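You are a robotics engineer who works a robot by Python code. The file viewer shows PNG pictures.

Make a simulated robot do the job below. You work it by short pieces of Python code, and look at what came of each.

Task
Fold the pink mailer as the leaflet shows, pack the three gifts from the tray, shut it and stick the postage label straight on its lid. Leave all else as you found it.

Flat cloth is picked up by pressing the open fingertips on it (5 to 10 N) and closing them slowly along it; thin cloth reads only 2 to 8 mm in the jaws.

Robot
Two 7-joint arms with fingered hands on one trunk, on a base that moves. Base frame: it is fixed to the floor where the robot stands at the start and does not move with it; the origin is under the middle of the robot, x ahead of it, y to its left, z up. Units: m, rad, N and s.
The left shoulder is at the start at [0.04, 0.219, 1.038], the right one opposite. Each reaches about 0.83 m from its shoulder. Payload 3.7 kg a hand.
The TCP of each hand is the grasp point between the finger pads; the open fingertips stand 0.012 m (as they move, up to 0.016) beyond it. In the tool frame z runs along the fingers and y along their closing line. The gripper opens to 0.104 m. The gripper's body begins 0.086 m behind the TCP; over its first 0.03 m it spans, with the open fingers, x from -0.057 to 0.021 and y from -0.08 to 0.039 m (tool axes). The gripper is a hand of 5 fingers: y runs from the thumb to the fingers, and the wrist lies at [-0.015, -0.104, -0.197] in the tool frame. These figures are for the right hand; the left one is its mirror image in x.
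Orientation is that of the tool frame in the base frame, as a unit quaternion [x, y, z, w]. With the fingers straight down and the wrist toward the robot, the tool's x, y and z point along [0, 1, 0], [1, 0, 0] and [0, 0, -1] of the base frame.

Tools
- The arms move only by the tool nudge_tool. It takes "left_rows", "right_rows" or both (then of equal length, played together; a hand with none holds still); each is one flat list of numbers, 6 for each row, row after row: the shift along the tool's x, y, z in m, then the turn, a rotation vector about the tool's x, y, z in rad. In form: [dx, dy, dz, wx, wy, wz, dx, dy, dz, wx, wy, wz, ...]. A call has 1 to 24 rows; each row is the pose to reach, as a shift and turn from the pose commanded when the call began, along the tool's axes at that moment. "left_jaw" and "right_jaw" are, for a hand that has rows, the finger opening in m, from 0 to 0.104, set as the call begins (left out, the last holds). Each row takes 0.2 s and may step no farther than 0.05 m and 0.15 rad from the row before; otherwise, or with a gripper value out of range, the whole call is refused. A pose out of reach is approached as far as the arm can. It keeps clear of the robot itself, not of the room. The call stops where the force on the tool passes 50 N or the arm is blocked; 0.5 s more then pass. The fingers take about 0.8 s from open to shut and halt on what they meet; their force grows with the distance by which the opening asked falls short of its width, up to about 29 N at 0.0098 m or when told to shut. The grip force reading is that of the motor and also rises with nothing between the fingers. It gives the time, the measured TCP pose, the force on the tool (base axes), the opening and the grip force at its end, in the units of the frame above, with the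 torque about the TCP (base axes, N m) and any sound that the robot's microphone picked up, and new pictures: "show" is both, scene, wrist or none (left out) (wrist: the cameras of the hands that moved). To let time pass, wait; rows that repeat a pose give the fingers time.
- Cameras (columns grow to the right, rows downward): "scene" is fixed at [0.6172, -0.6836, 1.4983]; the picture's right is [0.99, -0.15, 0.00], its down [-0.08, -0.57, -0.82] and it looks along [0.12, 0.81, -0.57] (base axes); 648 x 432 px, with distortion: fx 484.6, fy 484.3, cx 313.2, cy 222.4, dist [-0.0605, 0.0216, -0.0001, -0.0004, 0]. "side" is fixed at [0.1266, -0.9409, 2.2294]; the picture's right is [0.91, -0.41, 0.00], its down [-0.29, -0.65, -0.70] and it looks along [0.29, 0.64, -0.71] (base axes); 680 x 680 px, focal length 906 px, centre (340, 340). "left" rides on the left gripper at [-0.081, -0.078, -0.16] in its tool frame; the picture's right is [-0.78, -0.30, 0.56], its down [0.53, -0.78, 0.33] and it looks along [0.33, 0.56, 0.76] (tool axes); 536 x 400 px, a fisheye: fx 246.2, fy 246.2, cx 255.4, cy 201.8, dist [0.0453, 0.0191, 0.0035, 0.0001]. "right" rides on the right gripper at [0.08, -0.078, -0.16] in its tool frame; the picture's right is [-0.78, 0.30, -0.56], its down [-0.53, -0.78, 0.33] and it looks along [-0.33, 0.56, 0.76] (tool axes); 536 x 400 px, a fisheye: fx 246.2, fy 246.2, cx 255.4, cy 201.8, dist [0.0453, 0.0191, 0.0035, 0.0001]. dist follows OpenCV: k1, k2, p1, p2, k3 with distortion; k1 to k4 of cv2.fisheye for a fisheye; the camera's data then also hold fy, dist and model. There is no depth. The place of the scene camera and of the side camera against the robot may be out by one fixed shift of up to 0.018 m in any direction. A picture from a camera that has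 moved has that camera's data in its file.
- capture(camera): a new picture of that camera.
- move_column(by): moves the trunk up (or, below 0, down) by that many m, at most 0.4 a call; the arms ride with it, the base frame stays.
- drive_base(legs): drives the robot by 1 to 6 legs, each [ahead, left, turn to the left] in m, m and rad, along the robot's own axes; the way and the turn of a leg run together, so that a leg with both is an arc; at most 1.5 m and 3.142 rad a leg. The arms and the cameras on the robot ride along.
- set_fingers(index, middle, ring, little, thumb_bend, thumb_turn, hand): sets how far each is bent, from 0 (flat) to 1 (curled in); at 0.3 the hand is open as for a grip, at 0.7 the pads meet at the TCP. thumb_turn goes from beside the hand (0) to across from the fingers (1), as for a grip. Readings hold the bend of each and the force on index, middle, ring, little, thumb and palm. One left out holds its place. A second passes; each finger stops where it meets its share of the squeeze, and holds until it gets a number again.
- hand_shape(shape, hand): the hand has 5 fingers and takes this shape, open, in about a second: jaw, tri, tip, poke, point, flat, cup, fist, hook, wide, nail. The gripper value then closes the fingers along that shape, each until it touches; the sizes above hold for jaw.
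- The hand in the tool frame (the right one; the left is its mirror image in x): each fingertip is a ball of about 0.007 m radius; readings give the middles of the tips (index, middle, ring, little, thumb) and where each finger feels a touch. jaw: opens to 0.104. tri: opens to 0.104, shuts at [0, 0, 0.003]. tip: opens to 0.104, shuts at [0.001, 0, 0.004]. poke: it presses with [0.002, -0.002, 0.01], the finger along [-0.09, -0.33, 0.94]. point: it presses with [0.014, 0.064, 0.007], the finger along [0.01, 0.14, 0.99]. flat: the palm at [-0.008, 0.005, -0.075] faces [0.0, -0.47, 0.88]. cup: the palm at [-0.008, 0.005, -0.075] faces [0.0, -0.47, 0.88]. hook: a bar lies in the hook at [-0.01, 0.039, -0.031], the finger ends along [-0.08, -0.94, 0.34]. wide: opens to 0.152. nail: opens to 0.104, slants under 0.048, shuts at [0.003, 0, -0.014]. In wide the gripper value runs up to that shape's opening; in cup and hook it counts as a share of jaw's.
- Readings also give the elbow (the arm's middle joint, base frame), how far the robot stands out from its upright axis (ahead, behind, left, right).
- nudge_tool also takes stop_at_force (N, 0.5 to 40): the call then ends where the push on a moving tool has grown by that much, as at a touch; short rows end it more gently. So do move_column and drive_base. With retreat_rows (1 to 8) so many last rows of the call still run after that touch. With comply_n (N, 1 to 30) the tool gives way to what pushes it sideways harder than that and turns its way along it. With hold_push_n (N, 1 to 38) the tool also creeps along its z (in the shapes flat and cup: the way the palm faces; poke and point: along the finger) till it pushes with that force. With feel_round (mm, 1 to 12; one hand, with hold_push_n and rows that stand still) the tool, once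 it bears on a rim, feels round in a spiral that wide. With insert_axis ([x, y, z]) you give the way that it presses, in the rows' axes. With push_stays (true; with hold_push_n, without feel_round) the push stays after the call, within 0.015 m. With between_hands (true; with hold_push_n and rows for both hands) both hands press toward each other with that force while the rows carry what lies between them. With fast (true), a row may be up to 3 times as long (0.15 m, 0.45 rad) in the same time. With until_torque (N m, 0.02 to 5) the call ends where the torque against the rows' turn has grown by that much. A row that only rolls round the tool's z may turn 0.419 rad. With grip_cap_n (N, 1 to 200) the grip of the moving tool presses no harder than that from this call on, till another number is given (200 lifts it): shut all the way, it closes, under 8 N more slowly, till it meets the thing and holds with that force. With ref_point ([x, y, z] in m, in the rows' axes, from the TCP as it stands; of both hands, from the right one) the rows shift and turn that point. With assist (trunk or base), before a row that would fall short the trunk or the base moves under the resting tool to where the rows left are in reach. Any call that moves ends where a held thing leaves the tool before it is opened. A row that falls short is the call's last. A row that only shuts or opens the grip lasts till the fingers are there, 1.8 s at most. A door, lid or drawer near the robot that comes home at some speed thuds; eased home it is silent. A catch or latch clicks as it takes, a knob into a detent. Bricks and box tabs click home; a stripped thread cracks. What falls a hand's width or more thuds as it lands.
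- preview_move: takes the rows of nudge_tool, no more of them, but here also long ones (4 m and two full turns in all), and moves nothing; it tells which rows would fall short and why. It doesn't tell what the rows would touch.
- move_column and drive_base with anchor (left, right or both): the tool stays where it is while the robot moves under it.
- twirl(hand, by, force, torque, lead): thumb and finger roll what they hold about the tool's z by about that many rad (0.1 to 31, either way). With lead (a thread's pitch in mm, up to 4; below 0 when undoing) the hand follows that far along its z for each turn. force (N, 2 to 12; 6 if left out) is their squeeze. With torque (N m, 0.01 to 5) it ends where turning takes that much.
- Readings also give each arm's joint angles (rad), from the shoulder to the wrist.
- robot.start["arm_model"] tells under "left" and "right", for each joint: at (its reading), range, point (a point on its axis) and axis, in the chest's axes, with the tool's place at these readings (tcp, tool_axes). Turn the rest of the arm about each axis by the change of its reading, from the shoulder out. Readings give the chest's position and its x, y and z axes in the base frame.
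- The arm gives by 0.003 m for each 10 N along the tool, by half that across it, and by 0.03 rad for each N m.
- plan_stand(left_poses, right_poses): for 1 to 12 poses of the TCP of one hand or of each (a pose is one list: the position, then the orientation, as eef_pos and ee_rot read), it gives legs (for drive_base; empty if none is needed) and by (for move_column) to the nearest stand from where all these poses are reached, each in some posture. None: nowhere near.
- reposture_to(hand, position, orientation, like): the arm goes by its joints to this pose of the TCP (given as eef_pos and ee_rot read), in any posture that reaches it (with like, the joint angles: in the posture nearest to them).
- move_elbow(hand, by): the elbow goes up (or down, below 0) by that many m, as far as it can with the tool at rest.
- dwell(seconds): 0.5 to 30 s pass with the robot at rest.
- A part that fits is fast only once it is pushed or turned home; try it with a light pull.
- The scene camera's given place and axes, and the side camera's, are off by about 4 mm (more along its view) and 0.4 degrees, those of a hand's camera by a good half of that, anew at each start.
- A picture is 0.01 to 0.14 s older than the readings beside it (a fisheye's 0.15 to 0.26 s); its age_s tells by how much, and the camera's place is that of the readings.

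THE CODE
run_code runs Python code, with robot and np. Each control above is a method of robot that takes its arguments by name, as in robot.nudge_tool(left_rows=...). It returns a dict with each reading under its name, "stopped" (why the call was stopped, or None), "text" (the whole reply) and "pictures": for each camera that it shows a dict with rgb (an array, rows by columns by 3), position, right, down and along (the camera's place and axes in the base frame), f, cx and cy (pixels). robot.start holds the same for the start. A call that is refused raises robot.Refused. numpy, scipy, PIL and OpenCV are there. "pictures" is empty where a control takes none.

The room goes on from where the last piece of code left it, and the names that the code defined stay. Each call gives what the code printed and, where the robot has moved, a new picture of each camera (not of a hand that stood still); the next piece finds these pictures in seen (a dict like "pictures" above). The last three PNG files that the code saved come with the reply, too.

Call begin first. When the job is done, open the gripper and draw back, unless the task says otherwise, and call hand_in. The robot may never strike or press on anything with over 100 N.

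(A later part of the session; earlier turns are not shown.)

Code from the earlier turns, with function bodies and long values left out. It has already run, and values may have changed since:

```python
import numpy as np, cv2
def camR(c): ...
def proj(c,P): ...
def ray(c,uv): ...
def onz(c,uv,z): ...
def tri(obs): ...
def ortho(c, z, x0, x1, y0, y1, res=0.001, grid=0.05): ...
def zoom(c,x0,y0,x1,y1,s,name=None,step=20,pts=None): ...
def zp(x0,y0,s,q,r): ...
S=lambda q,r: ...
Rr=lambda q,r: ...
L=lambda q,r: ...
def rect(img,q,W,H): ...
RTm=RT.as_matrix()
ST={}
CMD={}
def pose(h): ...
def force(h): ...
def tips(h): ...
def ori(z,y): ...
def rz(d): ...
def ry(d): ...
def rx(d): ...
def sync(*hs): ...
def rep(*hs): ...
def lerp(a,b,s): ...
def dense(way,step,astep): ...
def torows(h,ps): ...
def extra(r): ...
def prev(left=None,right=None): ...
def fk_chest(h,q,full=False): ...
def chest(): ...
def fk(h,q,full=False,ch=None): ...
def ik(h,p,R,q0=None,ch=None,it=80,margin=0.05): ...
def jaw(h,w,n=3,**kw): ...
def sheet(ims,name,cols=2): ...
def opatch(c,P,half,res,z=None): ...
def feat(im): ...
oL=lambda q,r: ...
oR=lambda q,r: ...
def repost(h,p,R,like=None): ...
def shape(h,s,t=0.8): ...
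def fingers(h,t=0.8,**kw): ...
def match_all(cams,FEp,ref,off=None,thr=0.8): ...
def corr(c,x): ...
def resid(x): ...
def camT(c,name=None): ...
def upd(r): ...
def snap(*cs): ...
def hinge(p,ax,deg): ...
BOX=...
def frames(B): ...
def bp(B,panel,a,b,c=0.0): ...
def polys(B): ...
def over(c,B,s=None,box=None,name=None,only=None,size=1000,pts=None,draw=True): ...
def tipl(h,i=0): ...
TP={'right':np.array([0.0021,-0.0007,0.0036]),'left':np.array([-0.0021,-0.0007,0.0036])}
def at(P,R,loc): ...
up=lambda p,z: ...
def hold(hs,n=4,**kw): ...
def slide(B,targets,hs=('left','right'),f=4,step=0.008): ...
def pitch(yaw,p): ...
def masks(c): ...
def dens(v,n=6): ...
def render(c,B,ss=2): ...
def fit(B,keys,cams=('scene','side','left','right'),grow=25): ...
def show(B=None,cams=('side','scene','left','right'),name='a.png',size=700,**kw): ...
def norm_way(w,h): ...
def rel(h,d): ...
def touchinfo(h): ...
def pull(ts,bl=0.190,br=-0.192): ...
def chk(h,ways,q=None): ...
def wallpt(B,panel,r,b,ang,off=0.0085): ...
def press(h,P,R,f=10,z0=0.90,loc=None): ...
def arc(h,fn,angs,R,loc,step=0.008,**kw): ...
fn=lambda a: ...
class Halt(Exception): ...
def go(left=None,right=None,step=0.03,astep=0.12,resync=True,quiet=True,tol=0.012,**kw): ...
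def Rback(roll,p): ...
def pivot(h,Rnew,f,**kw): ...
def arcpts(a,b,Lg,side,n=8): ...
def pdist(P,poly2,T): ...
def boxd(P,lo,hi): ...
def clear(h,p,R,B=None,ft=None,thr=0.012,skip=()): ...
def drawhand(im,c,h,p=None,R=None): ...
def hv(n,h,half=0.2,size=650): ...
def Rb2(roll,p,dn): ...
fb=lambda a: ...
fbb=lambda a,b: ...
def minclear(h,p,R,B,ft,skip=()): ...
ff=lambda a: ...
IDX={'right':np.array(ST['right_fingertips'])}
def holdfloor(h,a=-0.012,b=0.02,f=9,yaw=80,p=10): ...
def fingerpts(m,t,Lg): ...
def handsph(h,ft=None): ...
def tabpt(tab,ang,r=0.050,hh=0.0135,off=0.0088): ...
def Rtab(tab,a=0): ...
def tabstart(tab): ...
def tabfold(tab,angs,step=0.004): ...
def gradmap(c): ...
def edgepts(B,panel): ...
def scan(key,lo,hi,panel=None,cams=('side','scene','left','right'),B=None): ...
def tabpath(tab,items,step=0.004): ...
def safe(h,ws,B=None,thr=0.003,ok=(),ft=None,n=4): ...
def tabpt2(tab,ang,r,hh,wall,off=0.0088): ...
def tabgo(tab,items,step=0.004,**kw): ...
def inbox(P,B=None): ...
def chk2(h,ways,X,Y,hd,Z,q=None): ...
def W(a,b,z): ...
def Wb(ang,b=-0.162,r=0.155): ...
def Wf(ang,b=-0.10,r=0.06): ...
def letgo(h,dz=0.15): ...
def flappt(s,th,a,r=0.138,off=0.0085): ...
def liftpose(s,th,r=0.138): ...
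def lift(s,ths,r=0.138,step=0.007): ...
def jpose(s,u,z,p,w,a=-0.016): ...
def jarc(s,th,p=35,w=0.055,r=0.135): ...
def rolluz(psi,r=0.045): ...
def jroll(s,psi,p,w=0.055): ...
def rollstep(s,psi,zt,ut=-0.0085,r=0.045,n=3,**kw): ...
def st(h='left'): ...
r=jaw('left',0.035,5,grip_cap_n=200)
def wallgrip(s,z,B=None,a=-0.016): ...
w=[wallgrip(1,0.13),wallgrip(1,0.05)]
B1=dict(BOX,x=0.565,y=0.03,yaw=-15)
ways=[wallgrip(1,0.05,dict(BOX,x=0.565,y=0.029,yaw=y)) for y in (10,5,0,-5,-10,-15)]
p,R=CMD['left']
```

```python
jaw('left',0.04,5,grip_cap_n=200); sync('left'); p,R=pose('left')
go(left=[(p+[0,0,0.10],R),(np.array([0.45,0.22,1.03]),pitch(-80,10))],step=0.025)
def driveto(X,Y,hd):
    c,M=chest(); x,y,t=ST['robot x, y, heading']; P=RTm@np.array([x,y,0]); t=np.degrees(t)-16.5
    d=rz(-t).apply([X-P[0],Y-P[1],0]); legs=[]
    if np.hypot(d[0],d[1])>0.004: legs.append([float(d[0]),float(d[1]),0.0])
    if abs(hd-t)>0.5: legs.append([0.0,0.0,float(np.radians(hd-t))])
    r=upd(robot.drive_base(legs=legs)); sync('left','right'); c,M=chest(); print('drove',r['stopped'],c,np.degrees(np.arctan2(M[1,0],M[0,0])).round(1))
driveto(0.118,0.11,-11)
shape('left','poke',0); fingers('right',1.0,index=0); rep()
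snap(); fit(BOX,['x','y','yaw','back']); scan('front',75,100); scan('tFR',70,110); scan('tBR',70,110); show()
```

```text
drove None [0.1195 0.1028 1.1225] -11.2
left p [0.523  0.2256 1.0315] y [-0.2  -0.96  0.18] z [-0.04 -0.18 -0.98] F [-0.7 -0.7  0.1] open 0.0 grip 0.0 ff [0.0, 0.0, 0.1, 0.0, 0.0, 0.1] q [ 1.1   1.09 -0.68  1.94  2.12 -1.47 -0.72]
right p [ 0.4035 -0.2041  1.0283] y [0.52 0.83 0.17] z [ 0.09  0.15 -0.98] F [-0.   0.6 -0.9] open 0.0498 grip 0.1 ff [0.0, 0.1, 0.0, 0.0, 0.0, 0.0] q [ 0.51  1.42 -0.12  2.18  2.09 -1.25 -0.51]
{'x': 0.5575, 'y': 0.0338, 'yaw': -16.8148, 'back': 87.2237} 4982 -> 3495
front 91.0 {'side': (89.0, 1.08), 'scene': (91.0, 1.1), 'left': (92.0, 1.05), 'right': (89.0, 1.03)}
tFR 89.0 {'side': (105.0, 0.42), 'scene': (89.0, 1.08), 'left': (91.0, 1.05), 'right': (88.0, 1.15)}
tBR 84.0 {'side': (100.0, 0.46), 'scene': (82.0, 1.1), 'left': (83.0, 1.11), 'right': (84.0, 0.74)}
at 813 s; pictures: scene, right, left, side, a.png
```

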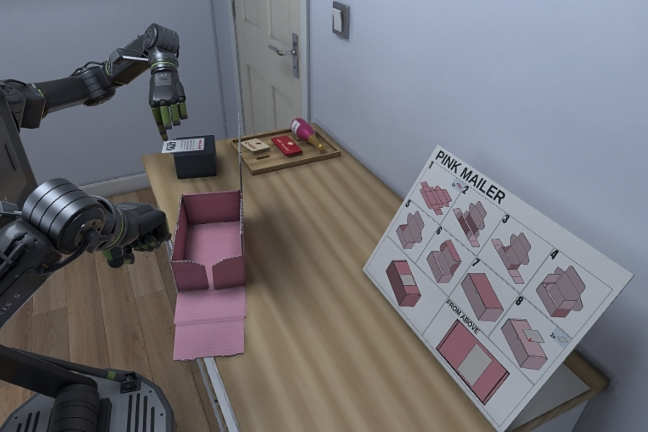

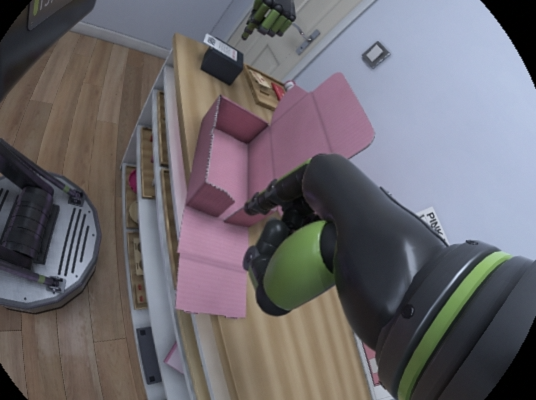

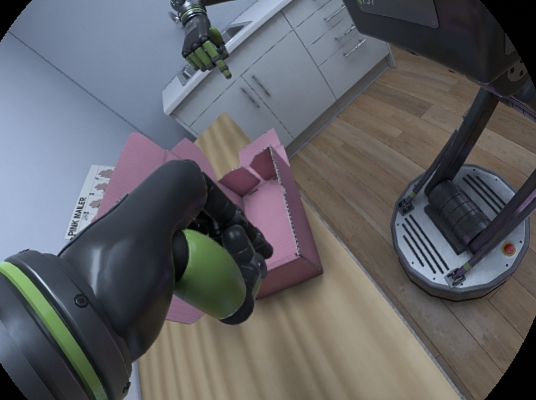

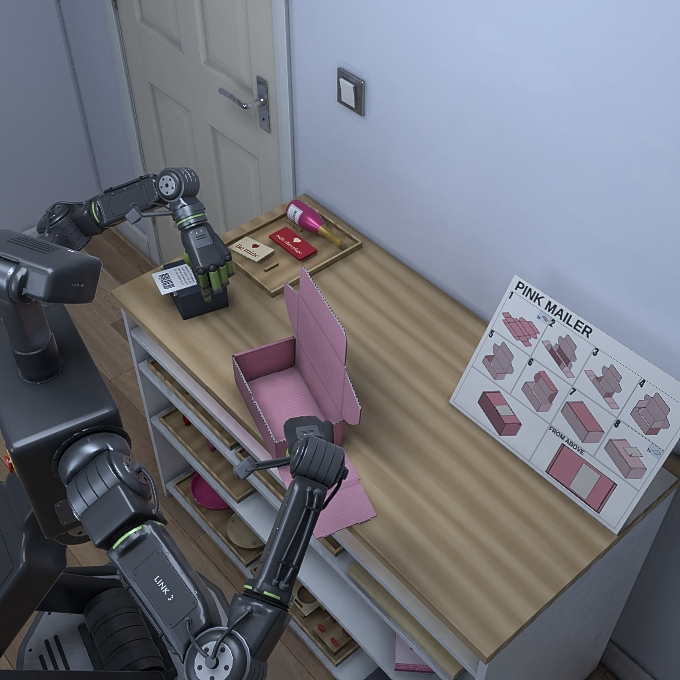

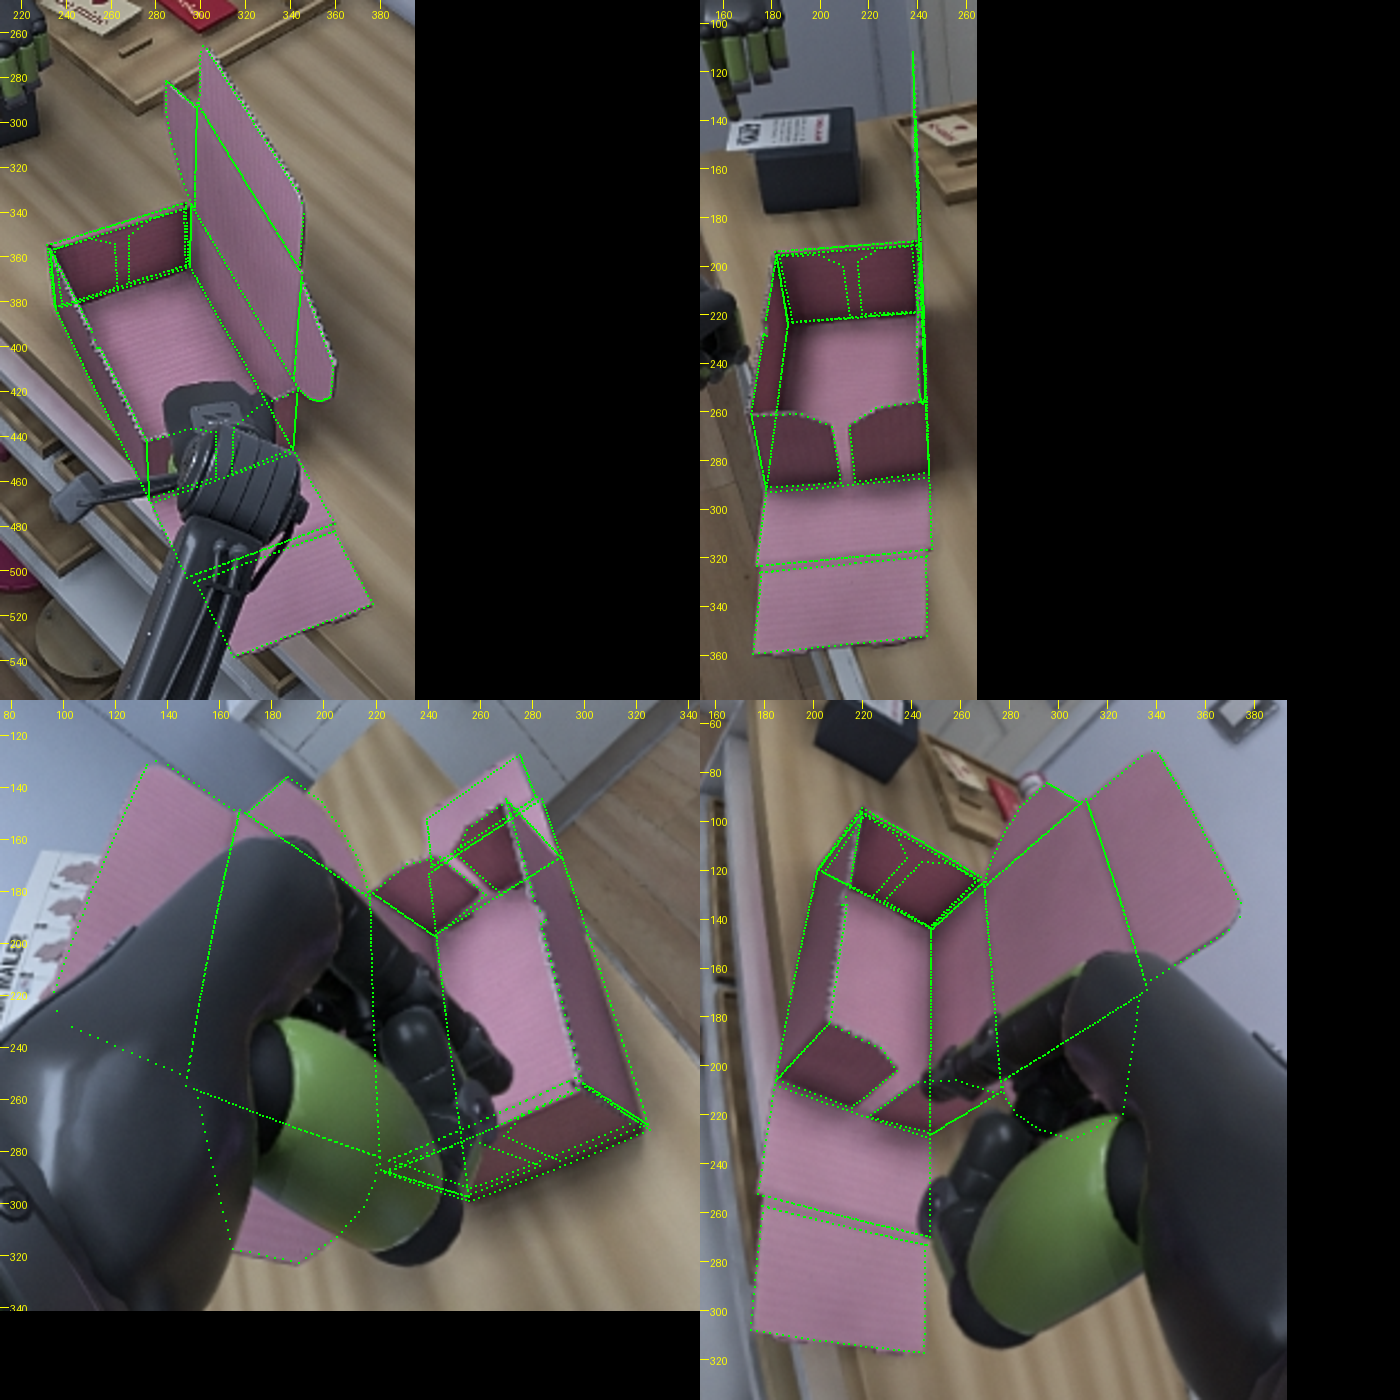

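```python
BOX['front']=90
go(left=at(bp(BOX,'floor',-0.02,0.06,0.16),rz(BOX['yaw'])*pitch(-86,10),TP['left']))
holdfloor('left',a=-0.014,b=0.03,f=10,yaw=86); print(tipl('right'))
pre=liftpose(-1,-6); pre0=(pre[0]+[-0.05,-0.02,0],pre[1]); pre1=(pre0[0]+[0,0,0.09],pre[1]); mid=(np.array([0.36,-0.29,0.91]),pitch(48,30))
w=[mid,pre1,pre0,pre]; chk('right',w); safe('right',w); go(right=w,step=0.025); touchinfo('right'); touchinfo('left')
snap(); fit(BOX,['x','y','yaw']); show()
```

```text
hold 
hold 
left F [-1.4 -0.3 11.4] ff [10.0, 0.1, 0.1, 0.0, 0.1, 0.0] tip [0.5521 0.0652 0.8302] touch ['left_touch: [[-0.0049, 0.0034, 0.0111], -, -, -, -]']
[ 0.0122  0.0955 -0.0253]
right err 0.0000 q [-0.5   0.83  0.77  2.03  2.05 -1.34 -1.05] elbow [-0.02 -0.34  0.93] wrist [ 0.24 -0.44  1.03]
right err 0.0001 q [-0.51  0.5   0.62  1.89  2.02 -1.3  -1.43] elbow [-0.03 -0.26  0.87] wrist [ 0.21 -0.42  0.88]
right err 0.0000 q [-0.43  0.43  0.5   1.61  1.98 -1.34 -1.69] elbow [-0.01 -0.24  0.85] wrist [ 0.21 -0.42  0.79]
right err 0.0001 q [-0.32  0.42  0.4   1.61  1.9  -1.26 -1.62] elbow [ 0.02 -0.24  0.84] wrist [ 0.26 -0.4   0.79]
right F [-0.2  1.2  0.7] ff [0.1, 0.0, 0.0, 0.0, 0.0, 0.0] tip [ 0.4389 -0.2005  0.7969] touch []
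left F [-1.7 -0.2 11.5] ff [10.2, 0.0, 0.1, 0.0, 0.0, 0.1] tip [0.552  0.0639 0.8299] touch ['left_touch: [[-0.0053, 0.0038, 0.0113], -, -, -, -]']
{'x': 0.5588, 'y': 0.0351, 'yaw': -16.9247} 6346 -> 5849
at 824 s; pictures: scene, right, left, side, a.png
```

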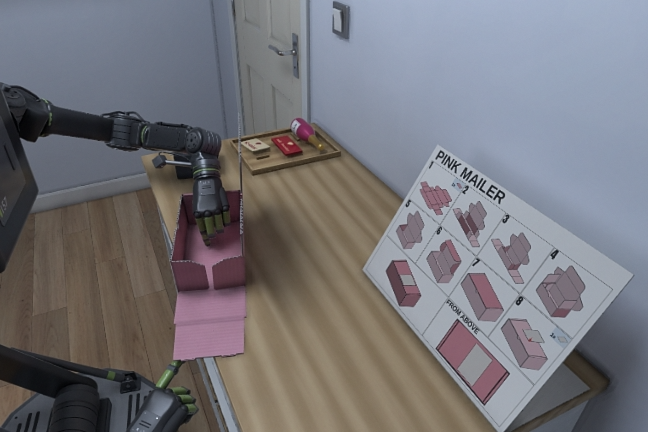

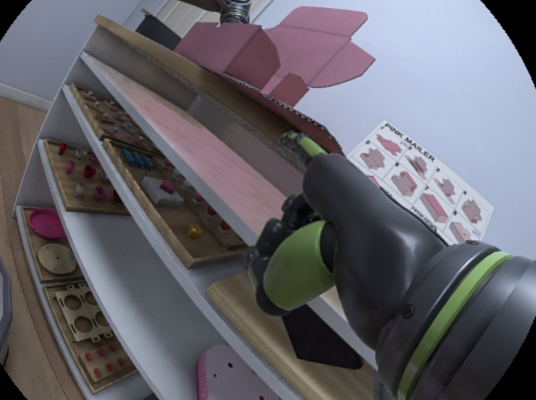

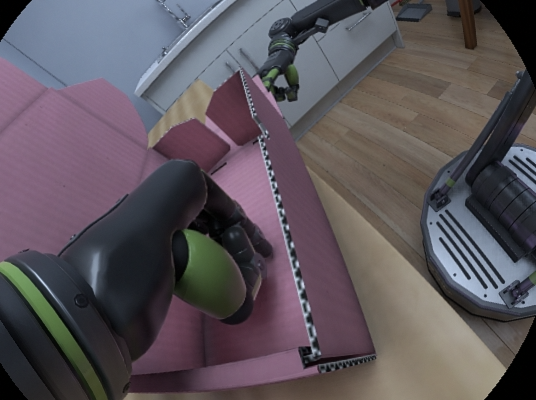

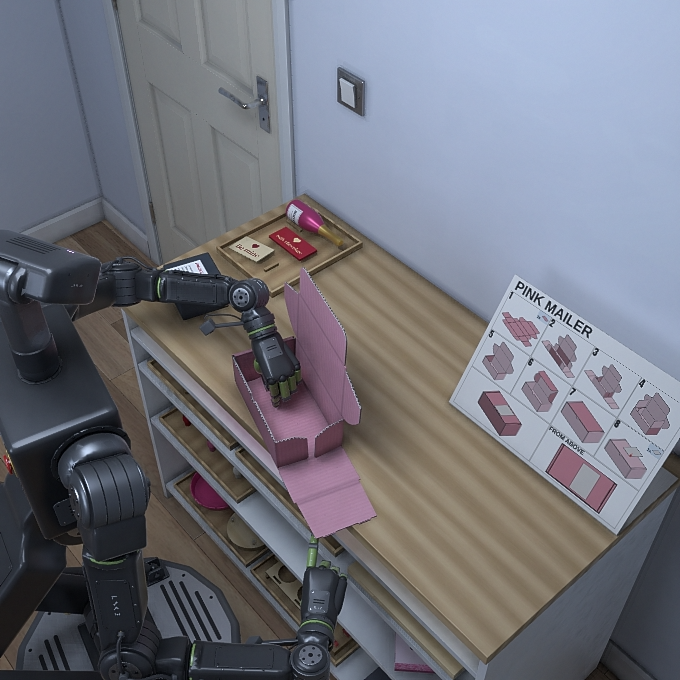

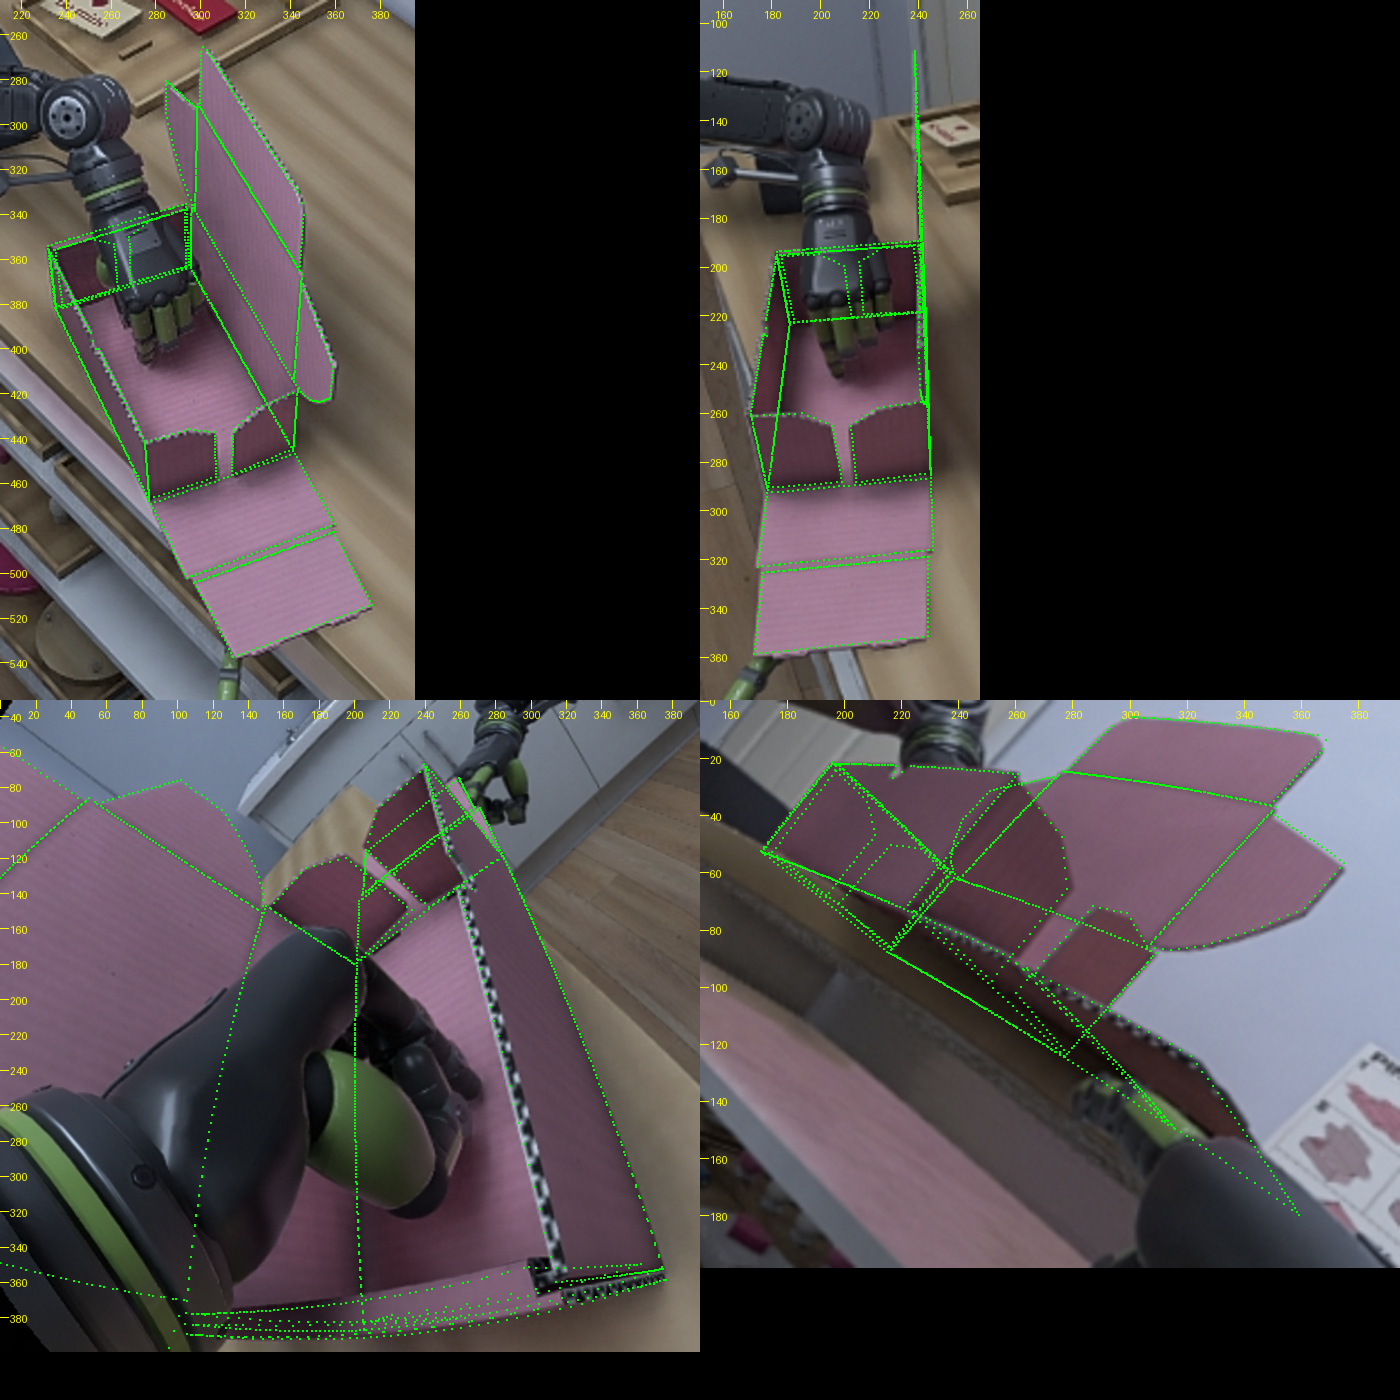

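```python
sync('right'); lift(-1,[0,10,20]); lift(-1,[30,40,50]); lift(-1,[60,70,80],r=0.136); lift(-1,[90,100],r=0.134); touchinfo('left')
snap(); B=dict(BOX,oR=88,sR=12,iR=12); fit(B,['x','y','yaw','oR','sR','iR']); show(B)
```

```text
20 right F [-0.2  0.1 -1.6] ff [0.8, 0.0, 0.0, 0.1, 0.0, 0.0] tip [ 0.4409 -0.1968  0.8618] touch ['right_touch: [[0.017, 0.1042, -0.0244], -, -, -, -]']
[-0.0453 -0.2562  0.0408]
50 right F [ 0.2 -0.8  0.2] ff [1.0, 0.0, 0.0, 0.0, 0.0, 0.0] tip [ 0.4652 -0.1663  0.9218] touch ['right_touch: [[0.0109, 0.1017, -0.0216], -, -, -, -]']
[-0.0309 -0.22    0.1008]
80 right F [-0.1 -1.  -0.2] ff [0.5, 0.0, 0.1, 0.0, 0.0, 0.0] tip [ 0.4876 -0.102   0.9698] touch ['right_touch: [[0.021, 0.1118, -0.0378], -, -, -, -]']
[-0.0282 -0.152   0.1488]
100 right F [ 0.5 -2.3  0.6] ff [1.7, 0.0, 0.0, 0.0, 0.0, 0.0] tip [ 0.4971 -0.0629  0.9559] touch ['right_touch: [[0.0239, 0.1012, -0.0213], -, -, -, -]']
[-0.0305 -0.1118  0.1349]
left F [-1.6  2.6  9.9] ff [9.3, 0.0, 0.0, 0.0, 0.0, 0.0] tip [0.5532 0.0665 0.8298] touch ['left_touch: [[-0.0054, 0.0044, 0.0109], -, -, -, -]']
{'x': 0.5597, 'y': 0.0364, 'yaw': -16.697, 'oR': 93.234, 'sR': 9.0464, 'iR': 13.4933} 7659 -> 6934
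at 835 s; pictures: scene, right, side, a.png
```

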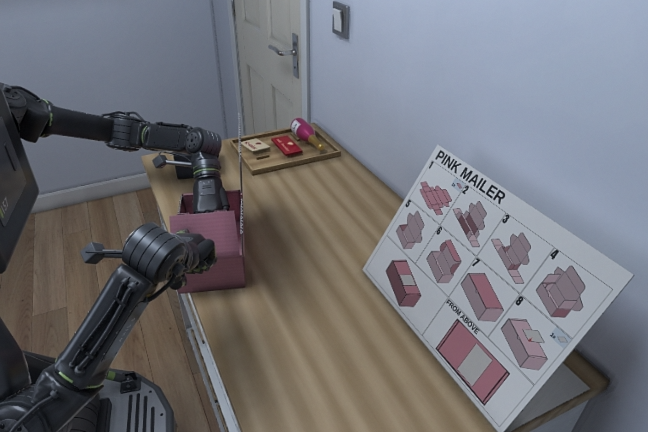

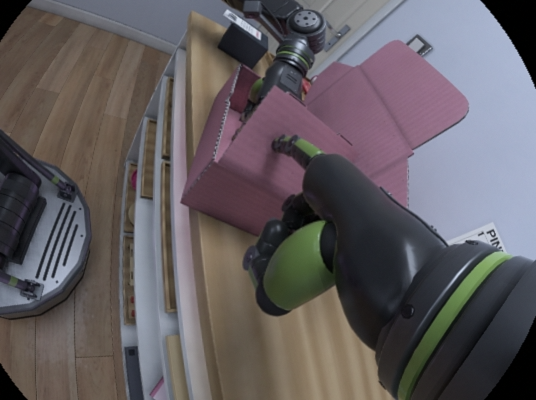

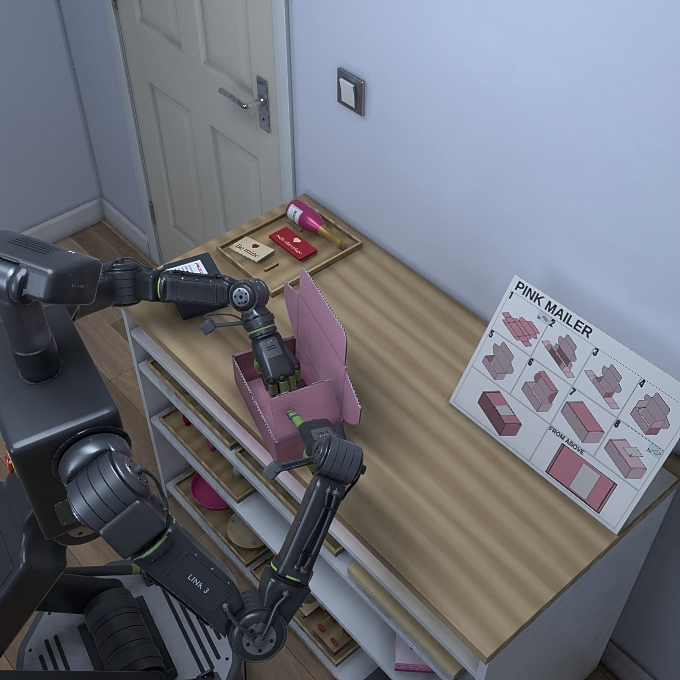

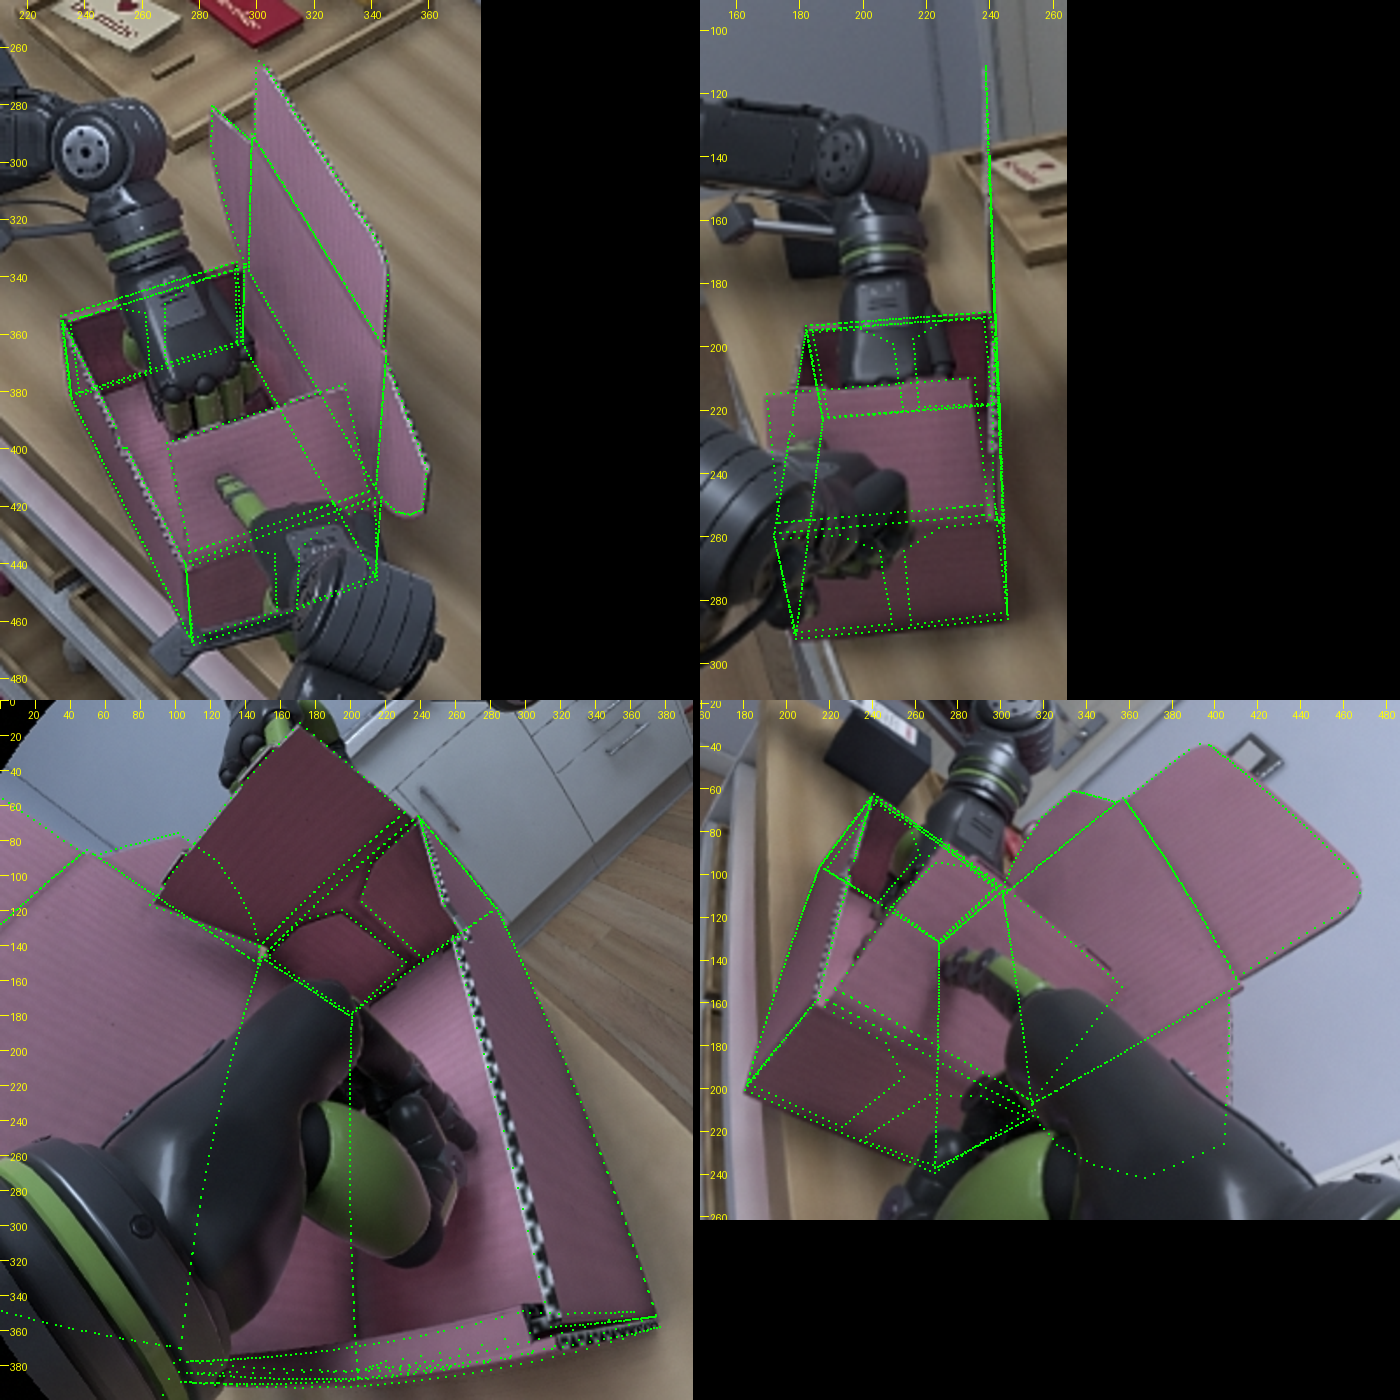

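```python
BOX.update(x=B['x'],y=B['y'],yaw=B['yaw']); h='right'
R=liftpose(-1,100)[1]
go(right=[at(flappt(-1,t,-0.025,0.136),R,IDX[h][0]) for t in (90,75,60,48)],step=0.008,resync=False); touchinfo(h)
sync(h); p,R=pose(h); go(right=(p+[-0.02,-0.04,0.09],R))
shape(h,'jaw',0.5); jaw(h,0.055,6); print(np.array(ST['right_fingertips']),ST['right_opening'])
snap(); BOX.update(oR=58,sR=3,iR=4); fit(BOX,['x','y','yaw','oR'])
w0=jarc(-1,44); w=[(w0[0]+[-0.01,-0.02,0.05],w0[1]),w0]; safe(h,w,thr=0.0)
go(right=w,step=0.025); touchinfo(h)
go(right=[jarc(-1,t) for t in (55,65,75,85,95)]+[jroll(-1,25,35)],step=0.008,resync=False); touchinfo(h)
go(right=[jroll(-1,a,p) for a,p in ((45,34),(60,32))],step=0.005,resync=False); st(h)
go(right=[jroll(-1,a,p) for a,p in ((75,30),(90,28))],step=0.005,resync=False); st(h); touchinfo('left')
snap(); B=dict(BOX,oR=90,sR=55,iR=35); fit(B,['x','y','yaw','back']); show(B,only=['oR','iR','tFR','tBR'])
```

```text
right F [0.4 1.  0.8] ff [0.0, 0.0, 0.0, 0.0, 0.0, 0.0] tip [ 0.4748 -0.1686  0.9175] touch []
[[ 0.0056  0.0339  0.004 ]
 [-0.0108  0.0339  0.0039]
 [-0.0274  0.0345  0.0006]
 [-0.0414  0.0372 -0.0116]
 [ 0.0006 -0.0348  0.0034]] 0.0541
{'x': 0.5607, 'y': 0.041, 'yaw': -16.6593, 'oR': 57.5212} 9293 -> 7117
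right F [0.2 0.2 0. ] ff [0.0, 0.1, 0.1, 0.0, 0.1, 0.1] tip [ 0.4742 -0.1714  0.9074] touch []
right F [-0.3 -2.8 -0.9] ff [0.8, 0.7, 0.0, 0.0, 0.1, 0.0] tip [ 0.5045 -0.0612  0.9575] touch ['right_touch: [[0.0105, 0.0349, 0.0128], [-0.0121, 0.0377, 0.0102], -, -, -]']
open 0.0551 g 0.0 F [ 0.4 -1.5  1.4] [1.5, 0.4, 0.0, 0.0, 0.1, 0.1] mid [-0.0079 -0.0872  0.1205] thumb [-0.0191 -0.1456  0.0827] []
open 0.0549 g 0.1 F [ 0.5 -1.1  1.4] [0.1, 1.7, 0.1, 0.0, 0.1, 0.0] mid [-0.0078 -0.073   0.0973] thumb [-0.0196 -0.1359  0.0646] []
left F [-0.   3.9  9.7] ff [9.8, 0.0, 0.0, 0.0, 0.1, 0.0] tip [0.5538 0.0707 0.8297] touch ['left_touch: [[-0.0049, 0.0014, 0.0097], -, -, -, -]']
{'x': 0.56, 'y': 0.0398, 'yaw': -16.5325, 'back': 87.4637} 8667 -> 7488
at 856 s; pictures: scene, right, side, a.png
```

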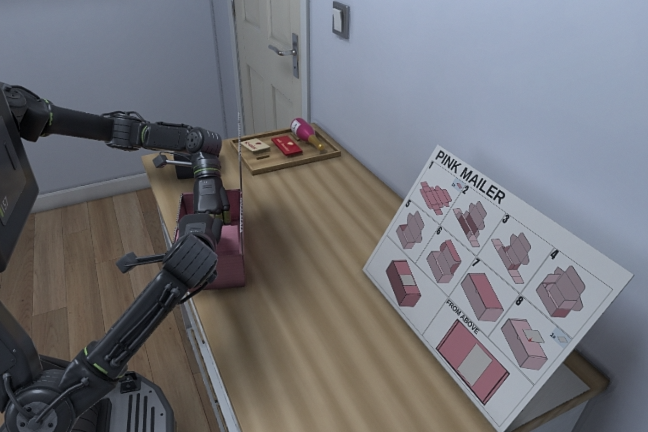

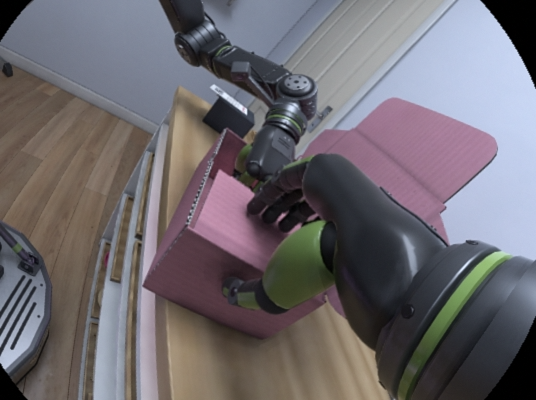

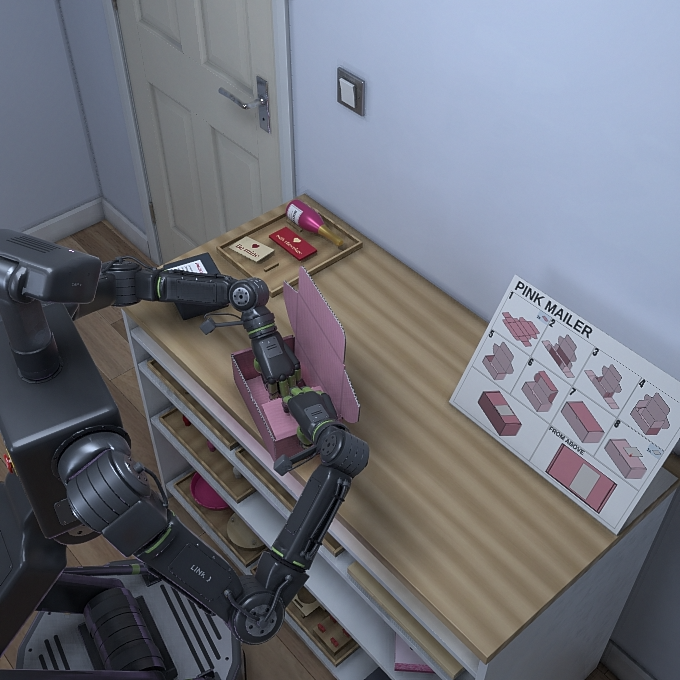

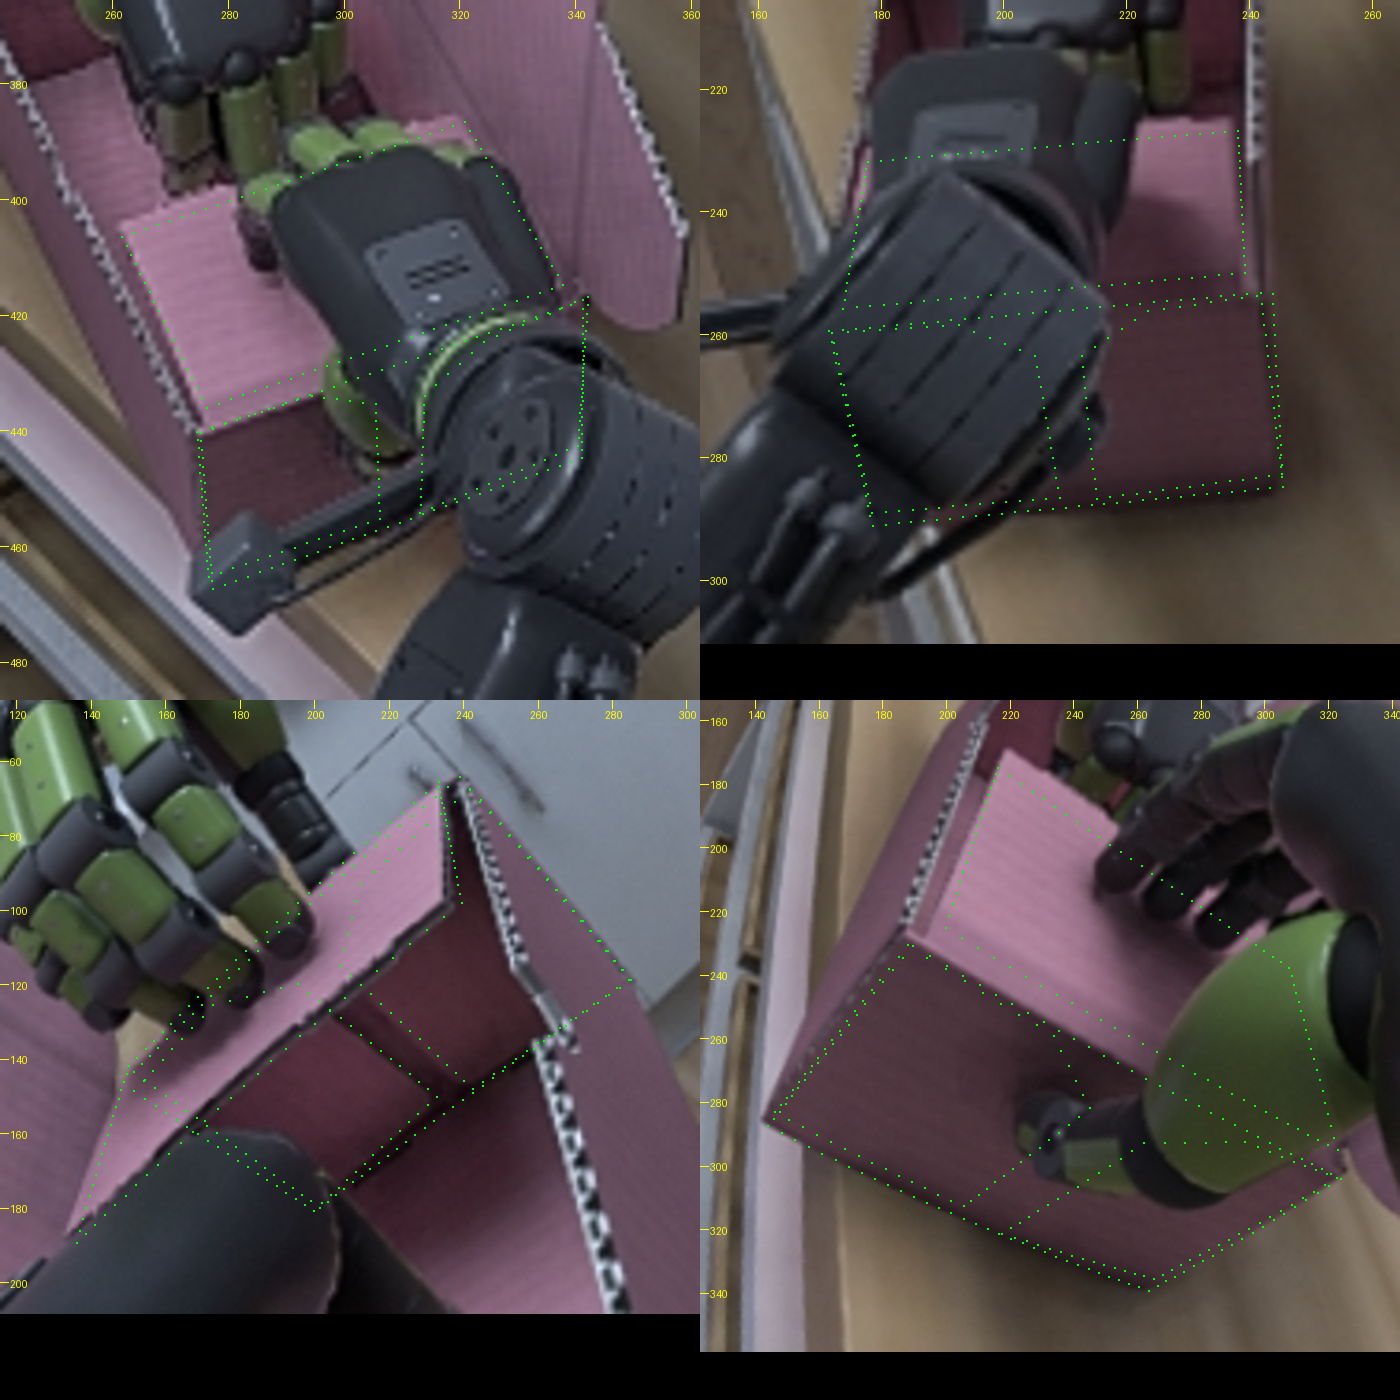

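```python
BOX.update(x=B['x'],y=B['y'],yaw=B['yaw'])
rollstep(-1,105,0.060,r=0.048); rollstep(-1,120,0.053,r=0.053); rollstep(-1,135,0.044,r=0.060,ut=-0.0095); rollstep(-1,148,0.033,r=0.064,ut=-0.0095)
rollstep(-1,160,0.026,r=0.063,ut=-0.0095); touchinfo('left')
snap(); show(B,only=['oR','iR','tFR','tBR'],draw=False)
```

```text
105 w 0.0530 p 19 open 0.0529 F [0.1 0.2 1.6] [0.0, 1.5, 0.0, 0.0, 0.1, 0.0] mid [-0.0057 -0.0719  0.0833] thumb [-0.0177 -0.136   0.0618] None
120 w 0.0526 p 11 open 0.0528 F [-0.3  0.5  0.5] [0.0, 1.1, 0.0, 0.1, 0.0, 0.0] mid [-0.0073 -0.0674  0.0674] thumb [-0.0186 -0.1348  0.0541] None
135 w 0.0510 p 3 open 0.0462 F [0.1 0.1 3.1] [1.2, 0.3, 0.2, 0.1, 1.6, 0.1] mid [-0.0073 -0.0715  0.0504] thumb [-0.0187 -0.1335  0.0476] None
148 w 0.0436 p 1 open 0.0378 F [-0.4 -1.1  2.7] [1.6, 0.0, 0.1, 0.0, 2.6, 0.1] mid [-0.0059 -0.0827  0.0345] thumb [-0.0166 -0.1343  0.0348] None
160 w 0.0320 p 1 open 0.0298 F [-1.9 -3.2  5.7] [2.7, 0.6, 0.0, 0.0, 6.2, 0.0] mid [-0.006  -0.0939  0.0312] thumb [-0.0177 -0.1326  0.0314] None
left F [ 0.2  3.  10.4] ff [9.6, 0.1, 0.0, 0.0, 0.0, 0.0] tip [0.5546 0.0649 0.8309] touch ['left_touch: [[-0.0055, 0.0058, 0.0118], -, -, -, -]']
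at 862 s; pictures: scene, right, side, a.png
```

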